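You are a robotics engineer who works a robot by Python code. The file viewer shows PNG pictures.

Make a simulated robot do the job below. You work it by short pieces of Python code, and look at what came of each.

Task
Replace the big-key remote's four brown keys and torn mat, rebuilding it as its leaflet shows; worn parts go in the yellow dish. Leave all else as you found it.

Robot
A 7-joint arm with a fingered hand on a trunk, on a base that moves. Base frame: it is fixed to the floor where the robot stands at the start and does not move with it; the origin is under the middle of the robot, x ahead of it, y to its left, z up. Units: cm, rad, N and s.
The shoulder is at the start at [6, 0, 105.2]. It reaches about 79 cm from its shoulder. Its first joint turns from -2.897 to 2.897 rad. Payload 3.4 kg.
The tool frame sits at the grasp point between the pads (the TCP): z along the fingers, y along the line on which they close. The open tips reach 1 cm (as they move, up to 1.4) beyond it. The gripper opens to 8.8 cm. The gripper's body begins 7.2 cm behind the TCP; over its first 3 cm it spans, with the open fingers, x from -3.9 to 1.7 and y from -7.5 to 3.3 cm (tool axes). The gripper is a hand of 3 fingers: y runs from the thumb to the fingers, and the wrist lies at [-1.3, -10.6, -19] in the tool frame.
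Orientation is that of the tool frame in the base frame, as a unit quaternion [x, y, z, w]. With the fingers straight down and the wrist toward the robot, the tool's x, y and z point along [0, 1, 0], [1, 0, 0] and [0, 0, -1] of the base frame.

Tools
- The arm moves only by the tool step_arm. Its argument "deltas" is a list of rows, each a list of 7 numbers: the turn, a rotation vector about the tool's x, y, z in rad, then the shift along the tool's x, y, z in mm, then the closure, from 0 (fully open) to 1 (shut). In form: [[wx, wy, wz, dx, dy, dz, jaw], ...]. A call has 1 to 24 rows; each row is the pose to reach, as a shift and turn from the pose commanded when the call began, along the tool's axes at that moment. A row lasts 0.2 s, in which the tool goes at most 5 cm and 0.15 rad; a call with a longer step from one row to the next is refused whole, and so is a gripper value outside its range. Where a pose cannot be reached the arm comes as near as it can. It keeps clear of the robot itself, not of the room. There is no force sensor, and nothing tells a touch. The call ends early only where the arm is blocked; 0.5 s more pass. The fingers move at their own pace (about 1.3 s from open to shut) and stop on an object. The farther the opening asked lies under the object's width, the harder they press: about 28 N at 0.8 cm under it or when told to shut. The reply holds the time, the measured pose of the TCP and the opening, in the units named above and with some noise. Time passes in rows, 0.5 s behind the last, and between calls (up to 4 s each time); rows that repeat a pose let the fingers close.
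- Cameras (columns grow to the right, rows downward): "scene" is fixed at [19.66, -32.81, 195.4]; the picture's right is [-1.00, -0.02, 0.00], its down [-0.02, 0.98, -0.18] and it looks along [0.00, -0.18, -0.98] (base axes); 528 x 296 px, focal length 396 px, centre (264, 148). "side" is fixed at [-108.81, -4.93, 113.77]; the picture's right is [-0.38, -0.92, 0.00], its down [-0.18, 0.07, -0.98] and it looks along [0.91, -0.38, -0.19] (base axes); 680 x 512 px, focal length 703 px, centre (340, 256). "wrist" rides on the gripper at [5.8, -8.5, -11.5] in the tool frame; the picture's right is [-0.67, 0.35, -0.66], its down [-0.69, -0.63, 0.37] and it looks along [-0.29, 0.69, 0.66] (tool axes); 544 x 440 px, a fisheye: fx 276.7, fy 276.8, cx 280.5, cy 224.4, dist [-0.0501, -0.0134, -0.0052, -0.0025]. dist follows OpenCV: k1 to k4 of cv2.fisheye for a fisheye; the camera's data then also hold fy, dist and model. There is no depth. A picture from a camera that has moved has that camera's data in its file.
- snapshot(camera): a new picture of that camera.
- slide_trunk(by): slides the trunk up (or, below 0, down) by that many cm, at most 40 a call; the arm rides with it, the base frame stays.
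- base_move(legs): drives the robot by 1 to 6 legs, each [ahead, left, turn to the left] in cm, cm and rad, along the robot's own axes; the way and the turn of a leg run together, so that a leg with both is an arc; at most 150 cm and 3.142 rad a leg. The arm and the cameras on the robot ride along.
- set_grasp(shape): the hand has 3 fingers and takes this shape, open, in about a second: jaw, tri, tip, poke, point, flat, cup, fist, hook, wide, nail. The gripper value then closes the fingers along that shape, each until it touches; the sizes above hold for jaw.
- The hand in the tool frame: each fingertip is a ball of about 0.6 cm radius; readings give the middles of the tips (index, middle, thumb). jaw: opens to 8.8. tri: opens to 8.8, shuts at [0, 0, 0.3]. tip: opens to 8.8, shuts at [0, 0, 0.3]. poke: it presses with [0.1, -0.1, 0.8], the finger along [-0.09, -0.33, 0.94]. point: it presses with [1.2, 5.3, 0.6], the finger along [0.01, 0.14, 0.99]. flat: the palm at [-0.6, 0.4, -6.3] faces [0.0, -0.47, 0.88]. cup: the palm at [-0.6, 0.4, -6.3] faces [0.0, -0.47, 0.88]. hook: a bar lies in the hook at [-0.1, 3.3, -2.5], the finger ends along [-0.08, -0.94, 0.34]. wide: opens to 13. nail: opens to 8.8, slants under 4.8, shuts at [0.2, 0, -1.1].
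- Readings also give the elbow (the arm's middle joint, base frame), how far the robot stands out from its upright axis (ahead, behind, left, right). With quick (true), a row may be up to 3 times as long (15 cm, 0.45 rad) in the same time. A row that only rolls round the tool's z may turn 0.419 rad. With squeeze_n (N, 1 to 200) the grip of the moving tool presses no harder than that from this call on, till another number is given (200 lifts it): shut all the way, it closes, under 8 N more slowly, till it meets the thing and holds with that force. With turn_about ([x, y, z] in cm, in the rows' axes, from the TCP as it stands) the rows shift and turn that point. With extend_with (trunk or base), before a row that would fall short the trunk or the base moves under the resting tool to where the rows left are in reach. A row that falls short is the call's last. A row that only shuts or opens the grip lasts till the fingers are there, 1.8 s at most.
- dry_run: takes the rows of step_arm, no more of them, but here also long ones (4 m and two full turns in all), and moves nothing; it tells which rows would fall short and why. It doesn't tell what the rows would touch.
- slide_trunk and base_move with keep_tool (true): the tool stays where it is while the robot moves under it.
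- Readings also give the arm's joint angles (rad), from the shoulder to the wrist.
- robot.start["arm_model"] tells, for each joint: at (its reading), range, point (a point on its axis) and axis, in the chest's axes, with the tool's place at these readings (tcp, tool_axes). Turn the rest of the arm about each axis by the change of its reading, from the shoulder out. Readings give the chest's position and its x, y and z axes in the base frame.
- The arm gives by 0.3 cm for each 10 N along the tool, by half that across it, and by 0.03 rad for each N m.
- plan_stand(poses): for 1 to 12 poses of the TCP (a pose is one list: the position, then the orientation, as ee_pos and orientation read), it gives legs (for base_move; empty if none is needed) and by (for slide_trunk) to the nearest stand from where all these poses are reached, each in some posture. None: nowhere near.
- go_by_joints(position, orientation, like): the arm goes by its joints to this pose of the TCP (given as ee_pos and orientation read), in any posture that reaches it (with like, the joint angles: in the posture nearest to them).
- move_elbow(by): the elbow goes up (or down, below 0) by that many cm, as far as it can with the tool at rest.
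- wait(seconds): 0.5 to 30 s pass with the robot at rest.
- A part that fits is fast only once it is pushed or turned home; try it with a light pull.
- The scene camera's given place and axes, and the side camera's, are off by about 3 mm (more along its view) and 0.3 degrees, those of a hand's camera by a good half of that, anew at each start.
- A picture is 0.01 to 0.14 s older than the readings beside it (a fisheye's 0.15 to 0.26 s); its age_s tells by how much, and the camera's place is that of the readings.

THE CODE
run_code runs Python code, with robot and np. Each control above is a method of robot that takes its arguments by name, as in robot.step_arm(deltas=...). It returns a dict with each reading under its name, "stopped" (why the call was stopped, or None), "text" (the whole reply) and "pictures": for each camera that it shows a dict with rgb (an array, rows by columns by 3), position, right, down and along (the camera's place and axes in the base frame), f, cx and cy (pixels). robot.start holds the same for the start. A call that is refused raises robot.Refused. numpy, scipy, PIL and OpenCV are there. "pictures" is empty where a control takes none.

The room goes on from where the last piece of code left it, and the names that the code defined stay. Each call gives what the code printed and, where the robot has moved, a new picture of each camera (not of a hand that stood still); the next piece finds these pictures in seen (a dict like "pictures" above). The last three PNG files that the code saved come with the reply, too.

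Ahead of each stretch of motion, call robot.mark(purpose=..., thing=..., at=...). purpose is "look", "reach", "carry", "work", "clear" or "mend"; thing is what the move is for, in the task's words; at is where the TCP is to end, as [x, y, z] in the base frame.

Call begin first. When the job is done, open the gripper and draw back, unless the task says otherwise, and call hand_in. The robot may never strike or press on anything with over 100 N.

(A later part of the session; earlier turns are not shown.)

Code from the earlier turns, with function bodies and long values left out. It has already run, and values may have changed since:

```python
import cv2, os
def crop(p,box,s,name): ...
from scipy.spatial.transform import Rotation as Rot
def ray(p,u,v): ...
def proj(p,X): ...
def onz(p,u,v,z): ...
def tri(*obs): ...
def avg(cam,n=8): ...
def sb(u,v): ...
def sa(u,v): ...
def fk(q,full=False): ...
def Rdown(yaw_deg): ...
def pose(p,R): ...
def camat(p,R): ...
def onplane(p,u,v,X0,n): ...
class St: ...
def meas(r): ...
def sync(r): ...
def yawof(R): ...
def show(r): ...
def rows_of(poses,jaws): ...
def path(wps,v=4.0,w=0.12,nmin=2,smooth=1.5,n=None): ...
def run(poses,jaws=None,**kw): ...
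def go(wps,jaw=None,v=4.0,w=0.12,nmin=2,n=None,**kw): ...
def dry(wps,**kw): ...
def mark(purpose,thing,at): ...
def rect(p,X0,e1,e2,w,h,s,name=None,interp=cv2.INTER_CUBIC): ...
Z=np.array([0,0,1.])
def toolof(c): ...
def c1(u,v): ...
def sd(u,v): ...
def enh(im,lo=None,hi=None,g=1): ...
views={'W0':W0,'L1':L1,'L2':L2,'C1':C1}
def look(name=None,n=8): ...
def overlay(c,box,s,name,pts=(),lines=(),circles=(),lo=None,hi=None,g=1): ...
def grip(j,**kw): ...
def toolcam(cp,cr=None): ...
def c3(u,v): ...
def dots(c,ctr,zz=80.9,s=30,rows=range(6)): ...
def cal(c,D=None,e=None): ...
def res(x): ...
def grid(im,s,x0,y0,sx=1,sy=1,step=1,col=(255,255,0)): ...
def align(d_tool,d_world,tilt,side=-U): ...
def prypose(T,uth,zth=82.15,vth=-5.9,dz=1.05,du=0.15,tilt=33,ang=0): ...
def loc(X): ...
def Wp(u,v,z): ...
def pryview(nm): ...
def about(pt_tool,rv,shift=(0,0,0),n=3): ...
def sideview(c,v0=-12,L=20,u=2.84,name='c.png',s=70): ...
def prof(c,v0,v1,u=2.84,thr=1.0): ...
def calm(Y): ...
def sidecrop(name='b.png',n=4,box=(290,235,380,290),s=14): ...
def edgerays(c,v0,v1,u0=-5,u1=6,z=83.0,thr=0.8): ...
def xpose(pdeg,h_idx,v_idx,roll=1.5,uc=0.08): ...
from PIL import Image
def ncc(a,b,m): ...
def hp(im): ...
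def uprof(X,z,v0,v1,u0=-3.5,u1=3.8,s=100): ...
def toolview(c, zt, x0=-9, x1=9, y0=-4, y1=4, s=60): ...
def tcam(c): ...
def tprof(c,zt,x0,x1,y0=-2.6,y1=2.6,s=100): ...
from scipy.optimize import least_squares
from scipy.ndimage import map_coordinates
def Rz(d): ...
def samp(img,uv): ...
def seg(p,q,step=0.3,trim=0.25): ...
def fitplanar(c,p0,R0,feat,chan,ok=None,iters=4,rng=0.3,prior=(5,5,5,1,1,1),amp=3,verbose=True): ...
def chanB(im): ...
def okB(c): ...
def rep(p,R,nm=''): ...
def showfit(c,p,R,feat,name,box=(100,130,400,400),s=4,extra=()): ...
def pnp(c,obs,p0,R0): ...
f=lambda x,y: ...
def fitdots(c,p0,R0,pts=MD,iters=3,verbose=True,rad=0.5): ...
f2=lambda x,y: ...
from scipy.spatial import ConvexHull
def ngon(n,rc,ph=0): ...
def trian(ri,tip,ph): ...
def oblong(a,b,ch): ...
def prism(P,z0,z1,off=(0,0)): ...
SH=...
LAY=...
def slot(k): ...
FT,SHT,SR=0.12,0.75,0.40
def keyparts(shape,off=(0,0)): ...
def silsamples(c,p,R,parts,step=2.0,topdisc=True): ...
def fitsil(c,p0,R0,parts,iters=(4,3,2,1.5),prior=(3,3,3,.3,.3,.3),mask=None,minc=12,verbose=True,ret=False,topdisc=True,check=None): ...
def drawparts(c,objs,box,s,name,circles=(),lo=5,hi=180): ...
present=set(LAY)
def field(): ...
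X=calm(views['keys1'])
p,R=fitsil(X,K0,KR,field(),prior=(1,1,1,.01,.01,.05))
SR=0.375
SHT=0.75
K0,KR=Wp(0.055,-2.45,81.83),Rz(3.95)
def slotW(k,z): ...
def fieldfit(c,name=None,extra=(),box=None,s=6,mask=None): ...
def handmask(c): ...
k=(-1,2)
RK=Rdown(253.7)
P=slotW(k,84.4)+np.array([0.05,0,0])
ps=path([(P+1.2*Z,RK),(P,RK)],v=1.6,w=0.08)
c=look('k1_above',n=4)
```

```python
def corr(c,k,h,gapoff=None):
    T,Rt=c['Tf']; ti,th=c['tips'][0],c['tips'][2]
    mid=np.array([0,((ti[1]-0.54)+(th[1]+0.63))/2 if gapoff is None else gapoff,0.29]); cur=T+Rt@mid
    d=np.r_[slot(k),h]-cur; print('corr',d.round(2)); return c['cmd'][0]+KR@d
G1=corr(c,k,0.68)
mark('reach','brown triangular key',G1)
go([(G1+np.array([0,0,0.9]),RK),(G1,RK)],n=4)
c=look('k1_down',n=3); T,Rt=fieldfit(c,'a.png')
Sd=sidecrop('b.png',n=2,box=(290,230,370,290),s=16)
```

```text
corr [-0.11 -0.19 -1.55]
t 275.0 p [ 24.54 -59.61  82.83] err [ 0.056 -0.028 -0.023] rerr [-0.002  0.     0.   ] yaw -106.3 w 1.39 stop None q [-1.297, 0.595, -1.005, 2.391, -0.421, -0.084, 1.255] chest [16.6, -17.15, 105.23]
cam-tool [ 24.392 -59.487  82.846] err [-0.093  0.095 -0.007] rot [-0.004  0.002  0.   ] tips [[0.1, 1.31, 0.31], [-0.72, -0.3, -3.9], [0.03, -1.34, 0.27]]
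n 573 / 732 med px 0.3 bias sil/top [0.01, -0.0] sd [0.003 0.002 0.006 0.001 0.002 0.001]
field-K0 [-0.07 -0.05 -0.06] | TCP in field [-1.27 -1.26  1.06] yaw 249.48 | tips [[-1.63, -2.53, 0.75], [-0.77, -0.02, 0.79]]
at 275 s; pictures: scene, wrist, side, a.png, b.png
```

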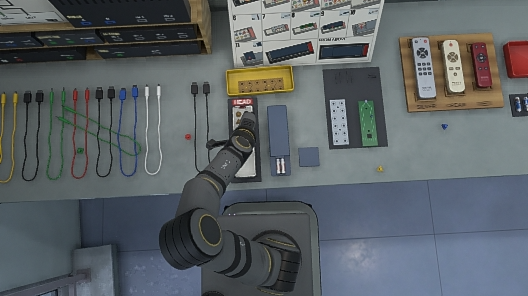

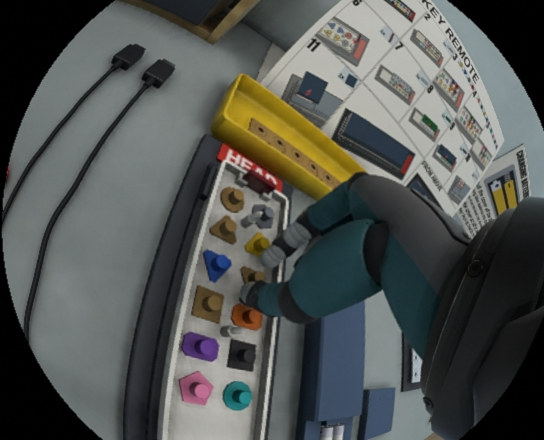

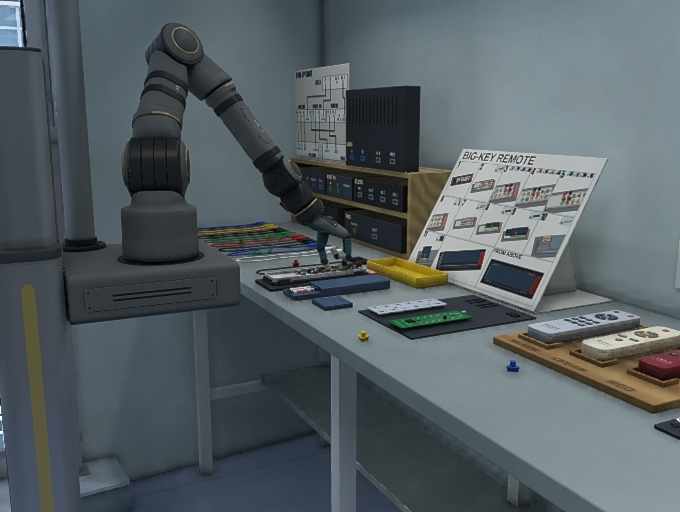

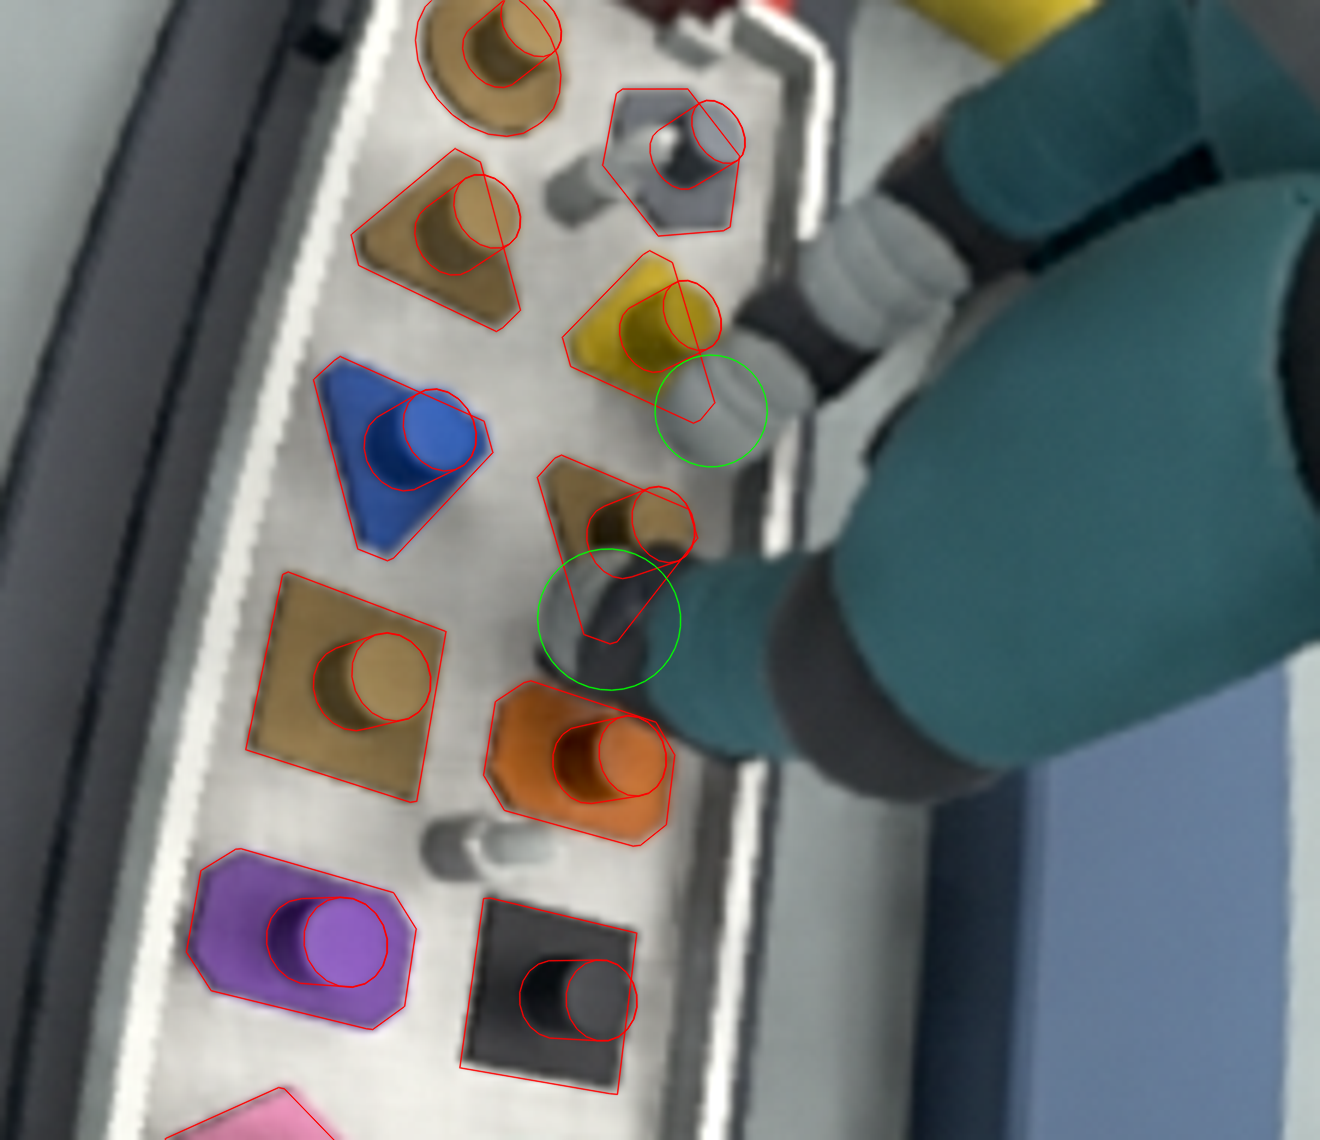

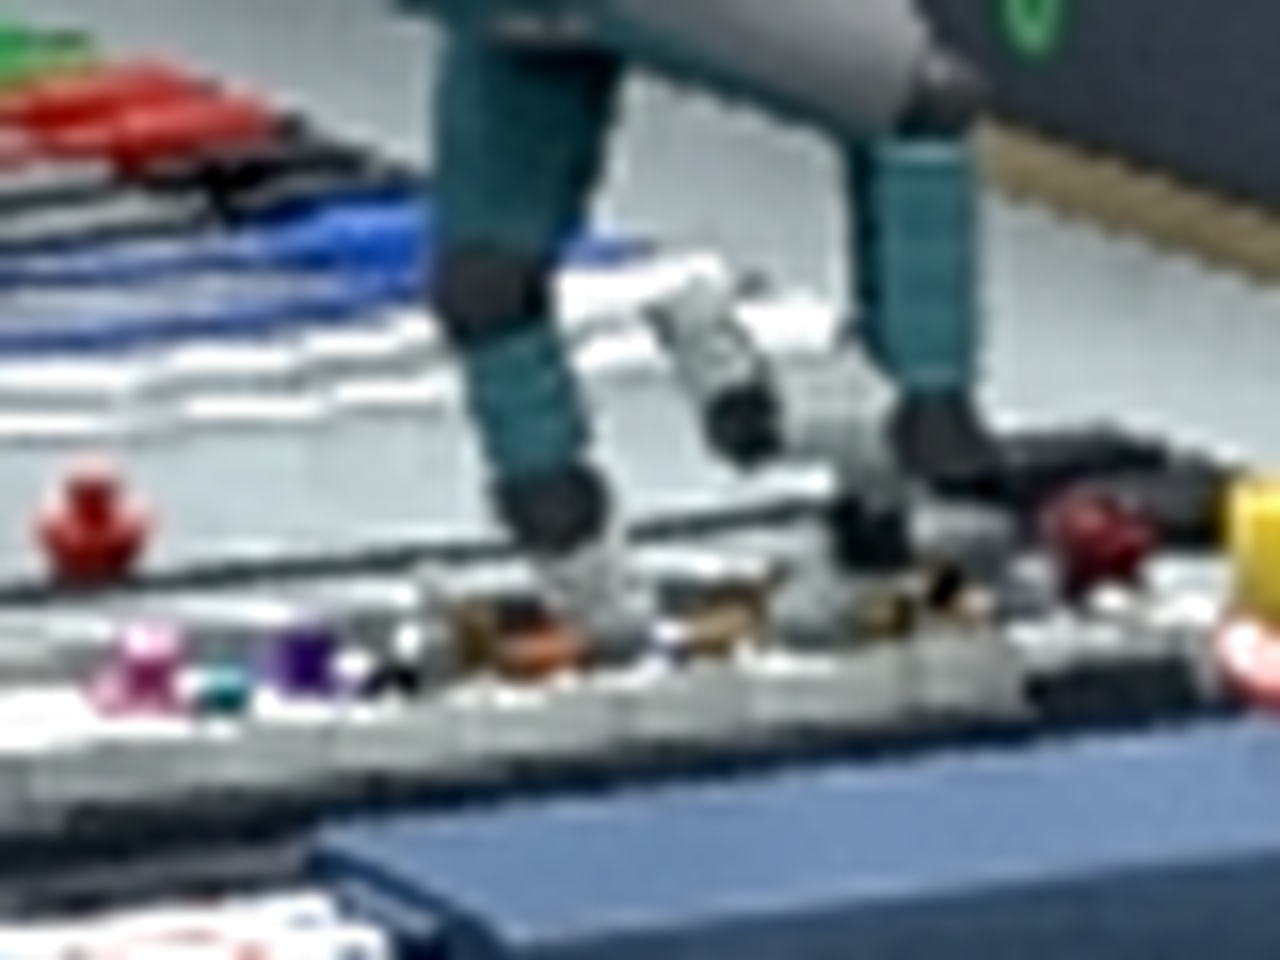

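```python
grip(1.0,squeeze_n=2)
c=look('k1_grip',n=2); T,Rt=fieldfit(c,'a.png',box=(200,230,330,340),s=8)
mark('carry','brown triangular key',G1+2*Z)
run([(G1+h*Z,RK) for h in(0.2,0.55,1.1,1.7,2.0)])
c=look('k1_up',n=3); present.discard(k); T,Rt=fieldfit(c,'c.png',box=(190,220,330,350),s=8)
Sd=sidecrop('b.png',n=2,box=(290,225,370,285),s=16)
```

```text
t 276.2 p [ 24.61 -59.37  82.87] err [0.126 0.212 0.017] rerr [-0.004  0.001 -0.002] yaw -106.2 w 0.01 stop None q [-1.299, 0.593, -1.007, 2.391, -0.421, -0.084, 1.253] chest [16.62, -17.13, 105.24]
cam-tool [ 24.494 -59.425  82.887] err [0.01  0.157 0.035] rot [-0.002  0.     0.003] tips [[0.14, 0.45, 0.32], [-0.77, -0.28, -4.19], [0.06, -0.44, 0.16]]
n 559 / 734 med px 0.3 bias sil/top [0.1, -0.1] sd [0.003 0.002 0.006 0.001 0.002 0.001]
field-K0 [-0.09  0.13  0.07] | TCP in field [-1.15 -1.3   0.98] yaw 249.72 | tips [[-1.18, -1.77, 0.67], [-0.94, -0.91, 0.82]]
t 279.7 p [ 24.5  -59.59  84.86] err [ 0.016 -0.008  0.007] rerr [-0.002  0.     0.   ] yaw -106.3 w 0.01 stop None q [-1.347, 0.508, -1.073, 2.398, -0.445, -0.016, 1.218] chest [16.59, -17.15, 105.23]
cam-tool [ 24.499 -59.524  84.746] err [ 0.015  0.058 -0.107] rot [-0.004  0.001 -0.   ] tips [[0.14, 0.45, 0.32], [-0.61, -0.25, -4.29], [-0.03, -0.27, 0.17]]
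n 587 / 648 med px 0.3 bias sil/top [0.0, 0.2] sd [0.003 0.002 0.007 0.001 0.002 0.001]
field-K0 [0.03 0.01 0.12] | TCP in field [-1.34 -1.32  2.85] yaw 249.62 | tips [[-1.36, -1.8, 2.53], [-1.27, -1.06, 2.68]]
at 280 s; pictures: scene, wrist, side, a.png, c.png, b.png
```

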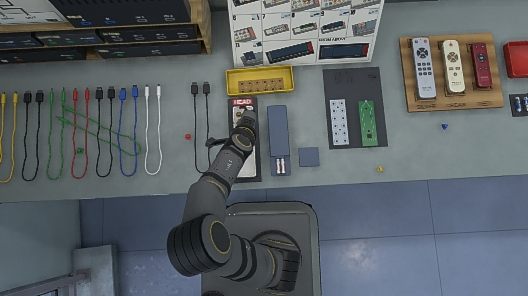

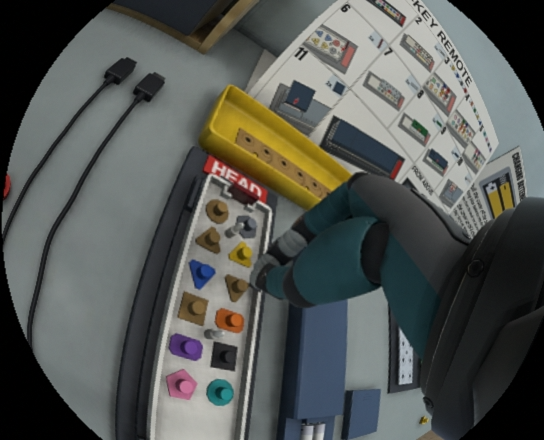

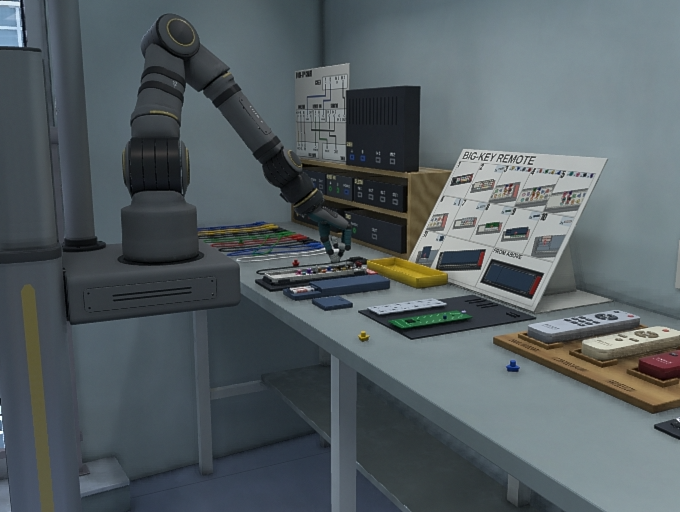

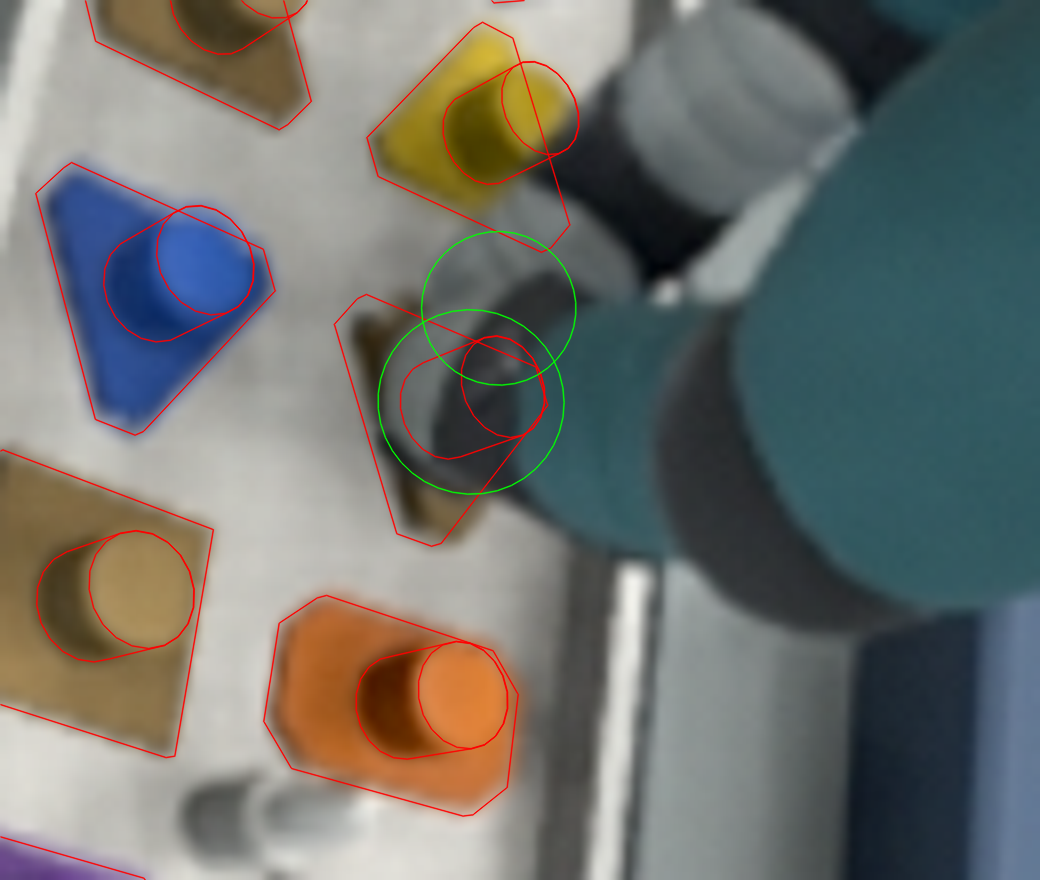

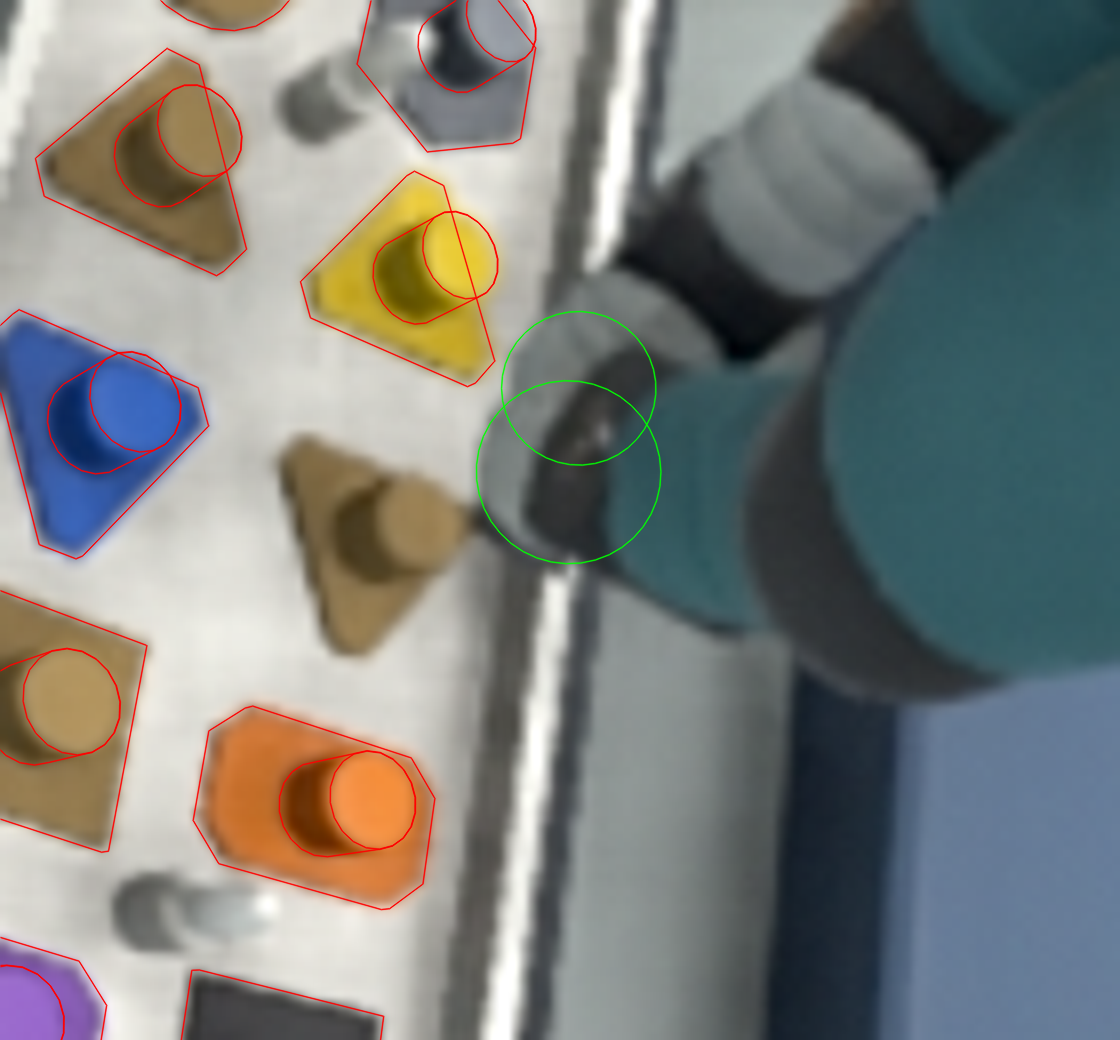

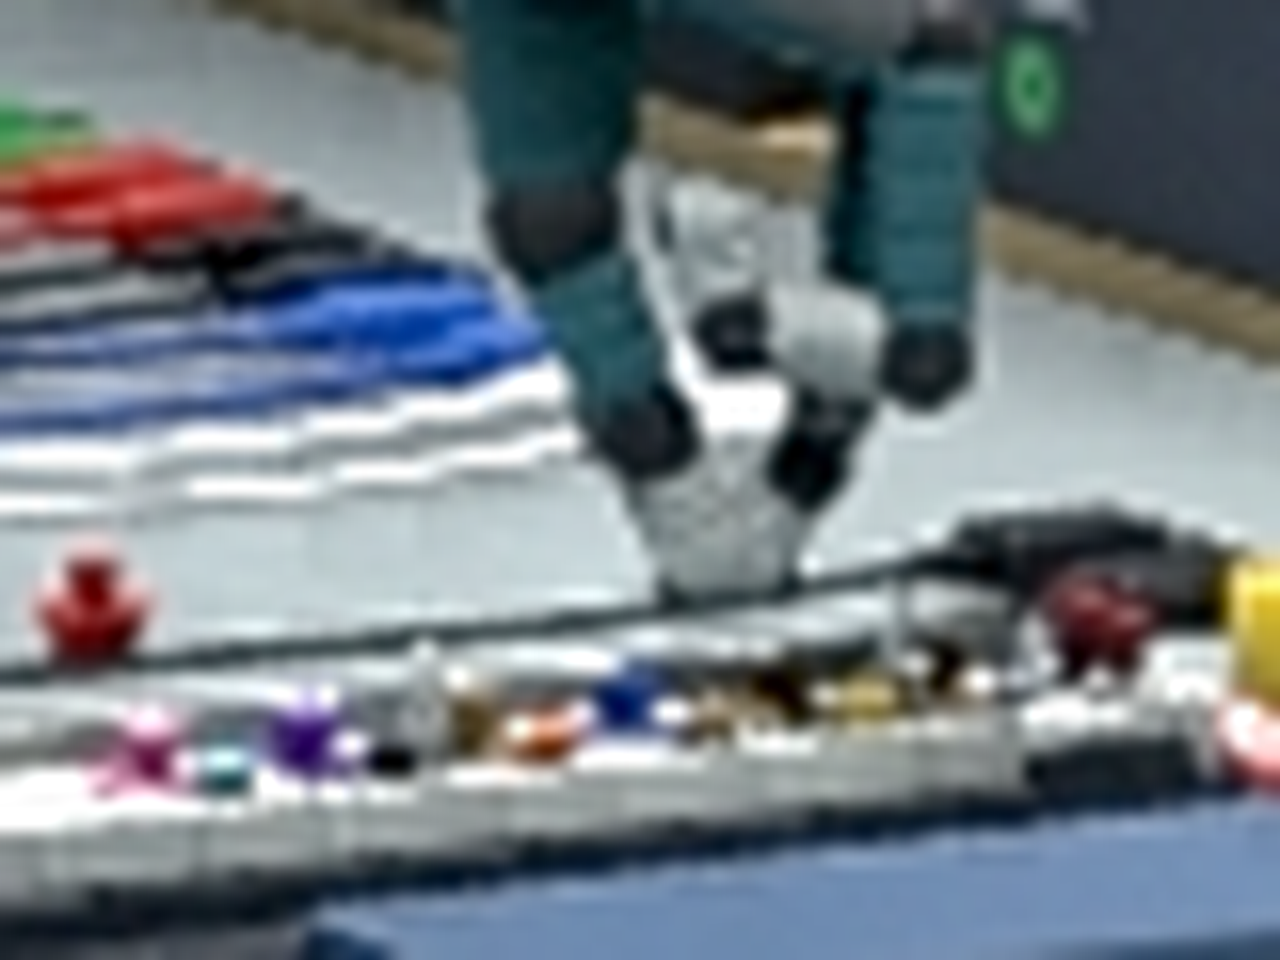

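```python
present.add(k)
G2=G1+KR@np.array([-0.04,0.11,-0.08])
mark('mend','brown triangular key',G2)
run([(G2+h*Z,RK) for h in(1.95,1.7,1.3,0.8,0.35,0.08,0)],0.84,squeeze_n=1)
c=look('k1_down2',n=2); T,Rt=fieldfit(c,'a.png',box=(200,230,330,340),s=8)
grip(0.94)
c=look('k1_grip2',n=2); T,Rt=fieldfit(c,'c.png',box=(200,230,330,340),s=8)
Sd=sidecrop('b.png',n=2,box=(290,230,370,290),s=16)
```

```text
t 281.5 p [ 24.44 -59.42  82.69] err [ 0.003  0.055 -0.083] rerr [-0.002  0.     0.   ] yaw -106.3 w 1.14 stop None q [-1.295, 0.599, -1.005, 2.393, -0.408, -0.087, 1.244] chest [16.59, -17.15, 105.23]
cam-tool [ 24.331 -59.529  82.609] err [-0.106 -0.054 -0.164] rot [-0.003 -0.    -0.001] tips [[0.0, 1.27, 0.32], [-0.74, -0.31, -3.91], [-0.02, -1.32, 0.27]]
n 580 / 738 med px 0.3 bias sil/top [0.01, -0.0] sd [0.003 0.002 0.005 0.001 0.002 0.001]
field-K0 [-0.12 -0.04 -0.03] | TCP in field [-1.28 -1.2   0.85] yaw 249.7 | tips [[-1.72, -2.39, 0.54], [-0.84, 0.05, 0.57]]
t 283.0 p [ 24.47 -59.43  82.67] err [ 0.033  0.045 -0.103] rerr [-0.002  0.     0.   ] yaw -106.3 w 0.84 stop None q [-1.295, 0.599, -1.004, 2.393, -0.408, -0.087, 1.244] chest [16.59, -17.15, 105.23]
cam-tool [ 24.353 -59.537  82.586] err [-0.084 -0.062 -0.186] rot [-0.003 -0.    -0.001] tips [[0.13, 1.02, 0.32], [-0.63, -0.33, -4.06], [-0.03, -1.05, 0.2]]
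n 578 / 736 med px 0.3 bias sil/top [0.1, -0.09] sd [0.003 0.002 0.005 0.001 0.002 0.001]
field-K0 [-0.18 -0.   -0.04] | TCP in field [-1.2  -1.25  0.84] yaw 249.64 | tips [[-1.44, -2.25, 0.52], [-0.87, -0.25, 0.63]]
at 283 s; pictures: scene, wrist, side, a.png, c.png, b.png
```

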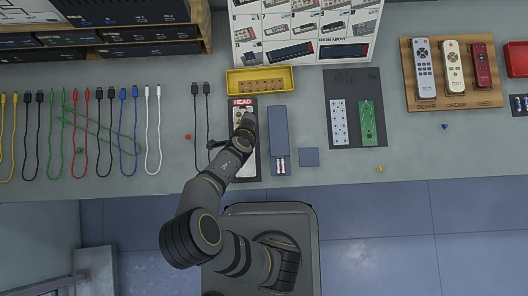

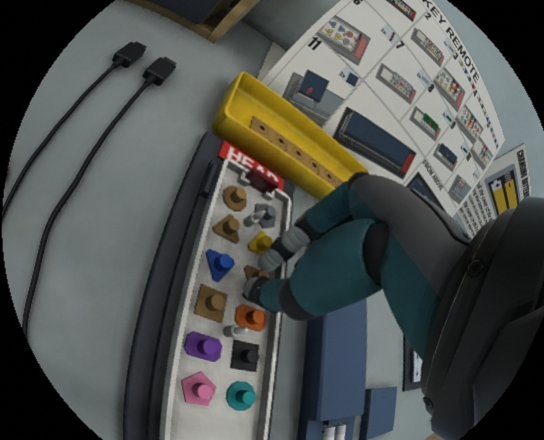

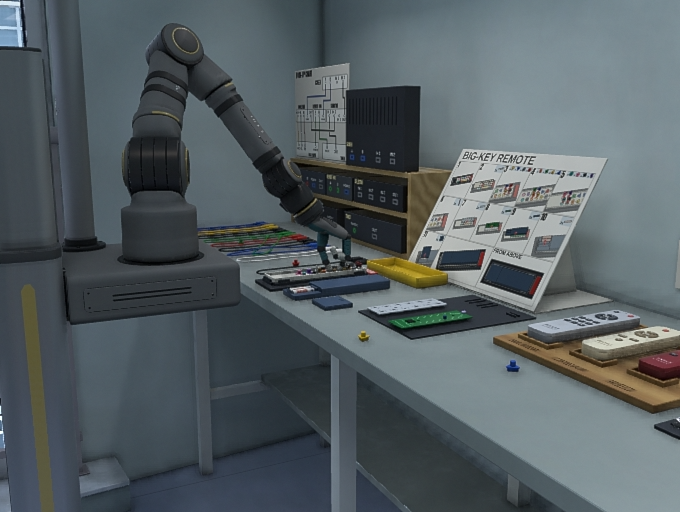

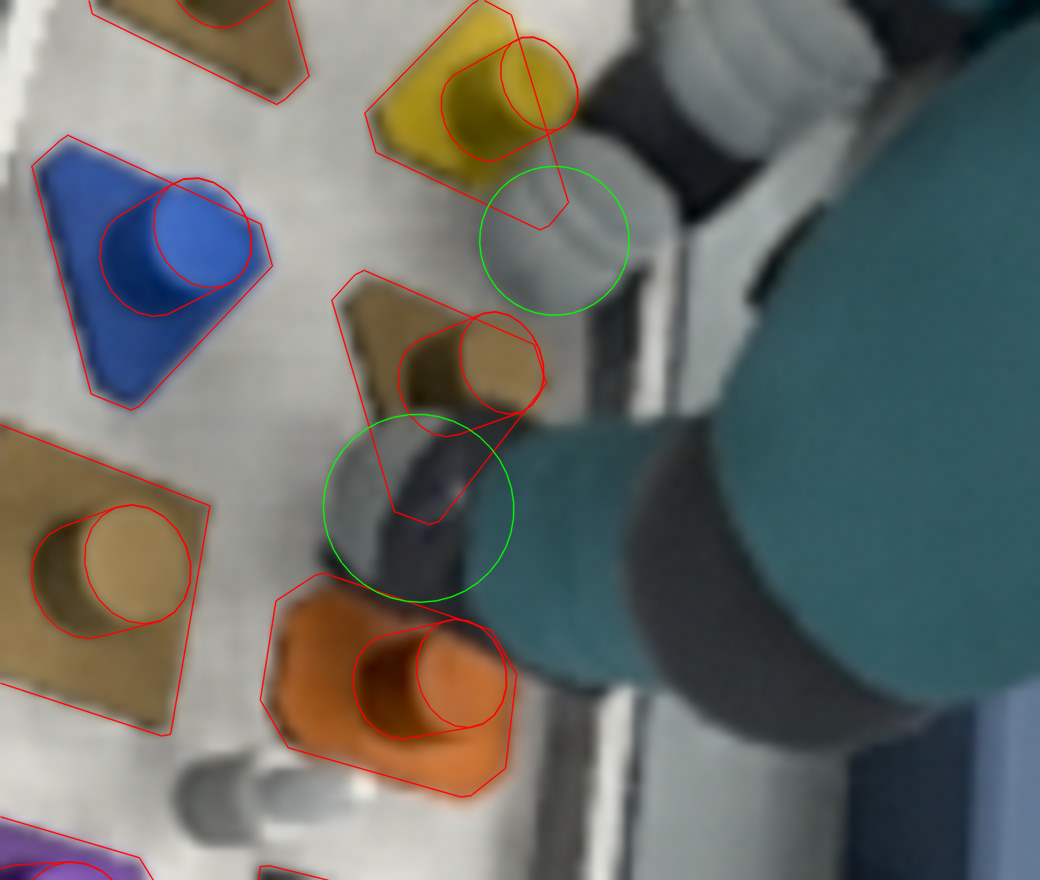

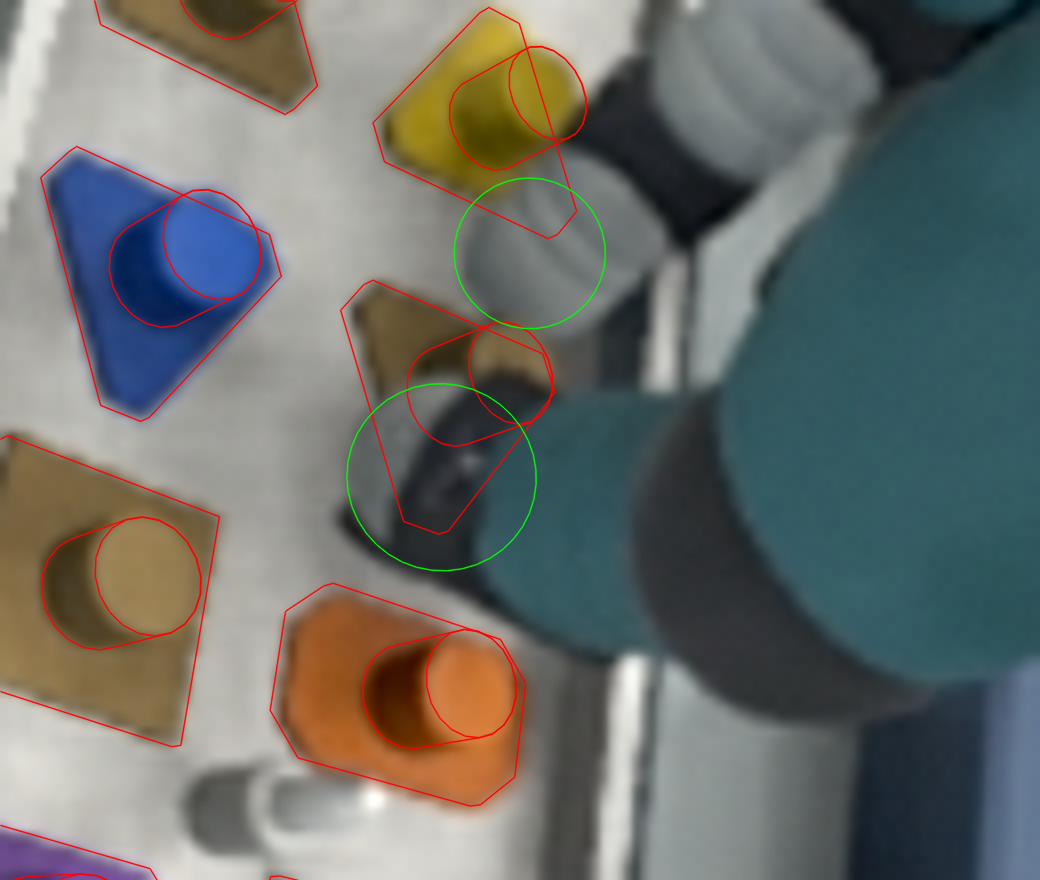

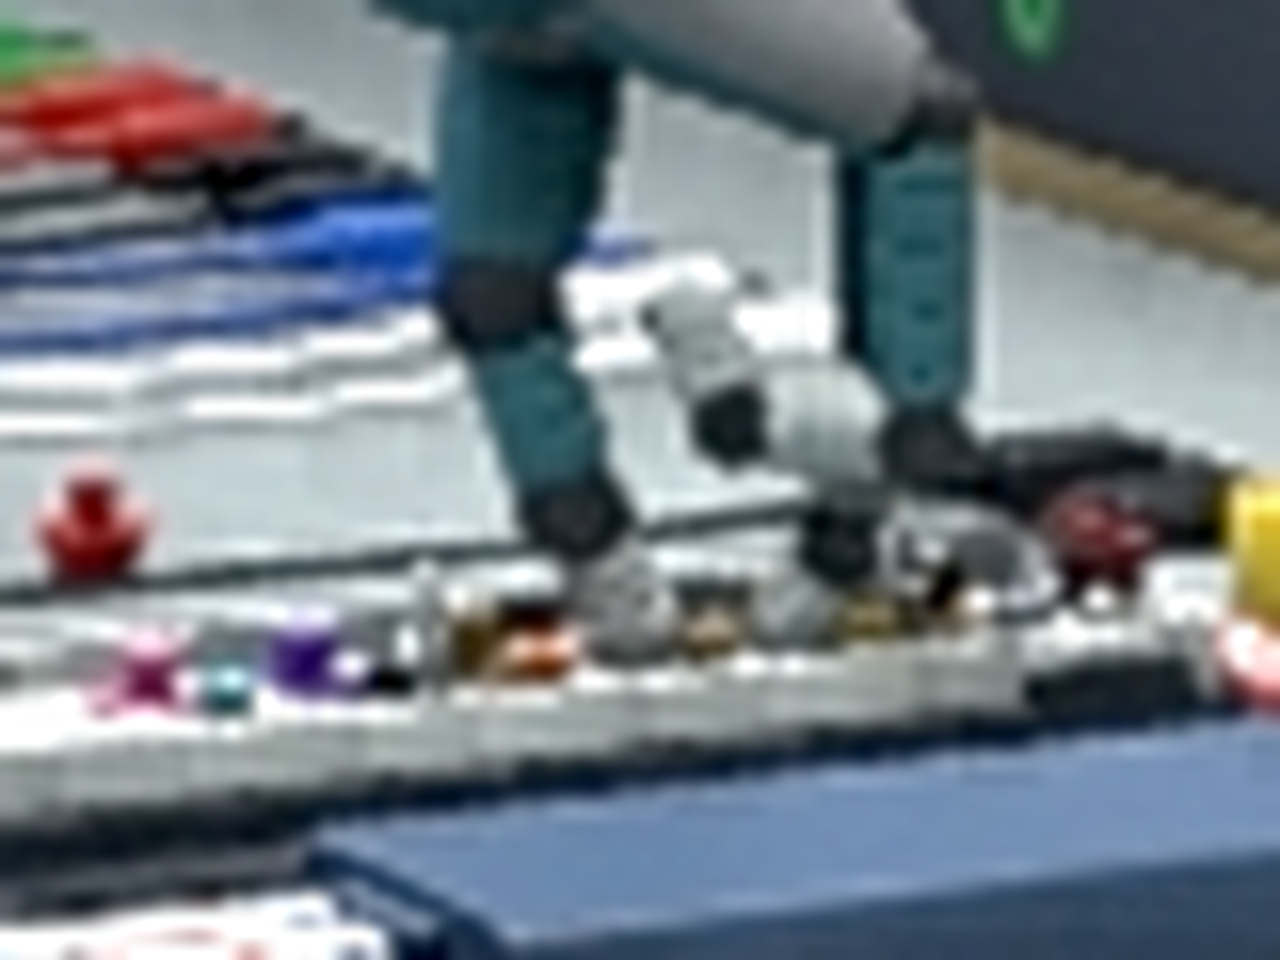

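```python
run([(G2+h*Z,RK) for h in(0.08,0.15,0.17)])
c=look('k1_grip3',n=2); T,Rt=fieldfit(c,'c.png',box=(200,230,330,340),s=8)
```

```text
t 284.0 p [ 24.37 -59.48  82.87] err [-0.067 -0.005 -0.073] rerr [-0.002  0.     0.   ] yaw -106.3 w 0.44 stop None q [-1.295, 0.59, -1.009, 2.395, -0.412, -0.086, 1.239] chest [16.59, -17.15, 105.23]
cam-tool [ 24.305 -59.458  82.804] err [-0.132  0.017 -0.139] rot [-0.003  0.001 -0.002] tips [[0.16, 0.78, 0.43], [-0.7, -0.25, -4.13], [0.06, -0.88, 0.2]]
n 591 / 738 med px 0.3 bias sil/top [0.0, -0.05] sd [0.003 0.002 0.005 0.001 0.002 0.001]
field-K0 [-0.15 -0.03  0.05] | TCP in field [-1.3  -1.2   0.95] yaw 249.76 | tips [[-1.42, -1.99, 0.53], [-0.94, -0.39, 0.75]]
at 284 s; pictures: scene, wrist, side, c.png
```

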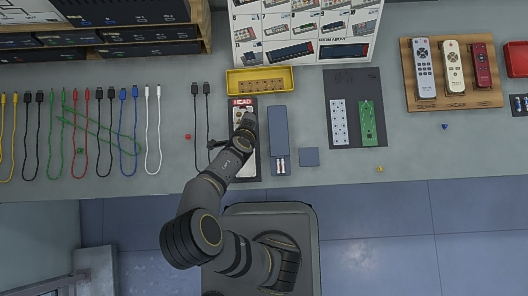

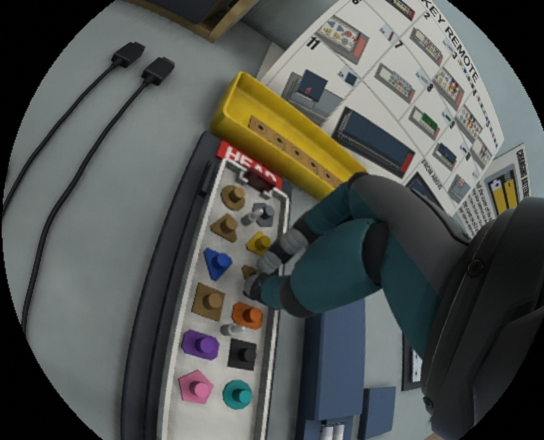

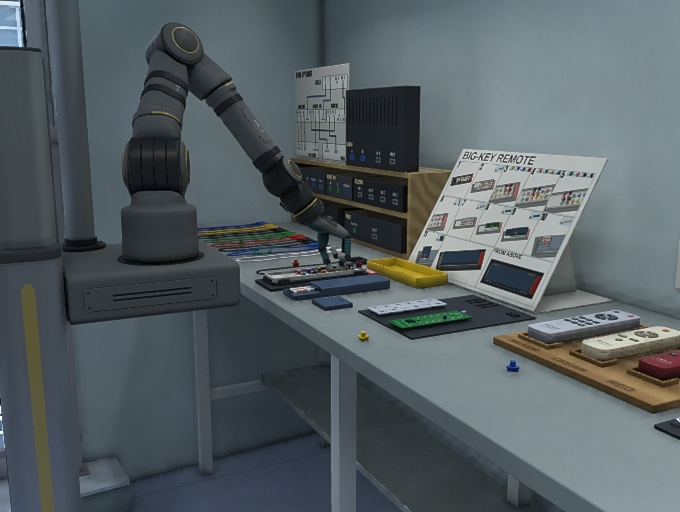

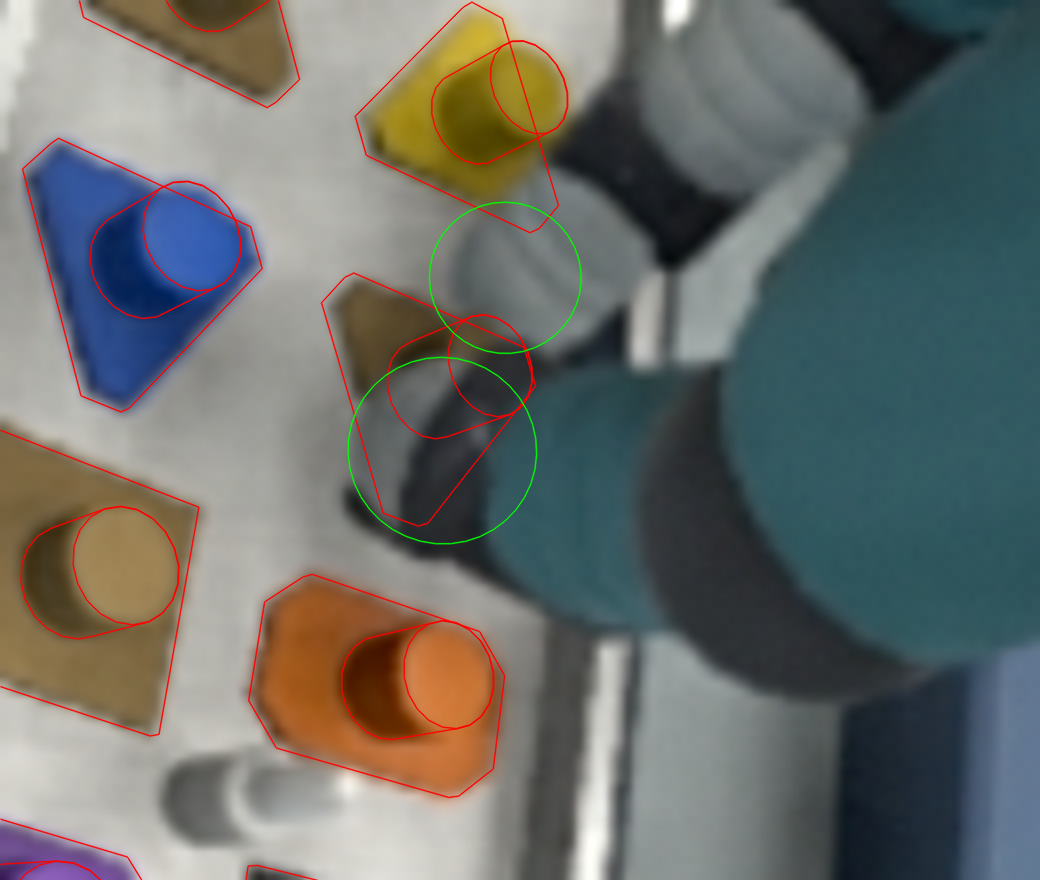

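```python
mark('carry','brown triangular key',G2+2.2*Z)
run([(G2+h*Z,RK) for h in(0.35,0.7,1.2,1.8,2.2)])
present.discard(k)
c=look('k1_up2',n=3); T,Rt=fieldfit(c,'c.png',box=(190,220,330,350),s=8)
Sd=sidecrop('b.png',n=2,box=(290,225,370,285),s=16)
```

```text
t 285.3 p [ 24.46 -59.44  84.92] err [ 0.023  0.035 -0.053] rerr [-0.002  0.     0.   ] yaw -106.3 w 0.44 stop None q [-1.356, 0.504, -1.08, 2.402, -0.433, -0.014, 1.206] chest [16.59, -17.15, 105.23]
cam-tool [ 24.259 -59.295  84.833] err [-0.178  0.18  -0.14 ] rot [-0.003  0.001  0.001] tips [[0.16, 0.78, 0.43], [-0.7, -0.25, -4.13], [0.06, -0.88, 0.2]]
n 583 / 648 med px 0.3 bias sil/top [0.0, 0.15] sd [0.003 0.002 0.007 0.001 0.002 0.001]
field-K0 [-0.14  0.05  0.23] | TCP in field [-1.28 -1.18  2.82] yaw 249.77 | tips [[-1.4, -1.97, 2.39], [-0.92, -0.38, 2.61]]
at 285 s; pictures: scene, wrist, side, c.png, b.png
```

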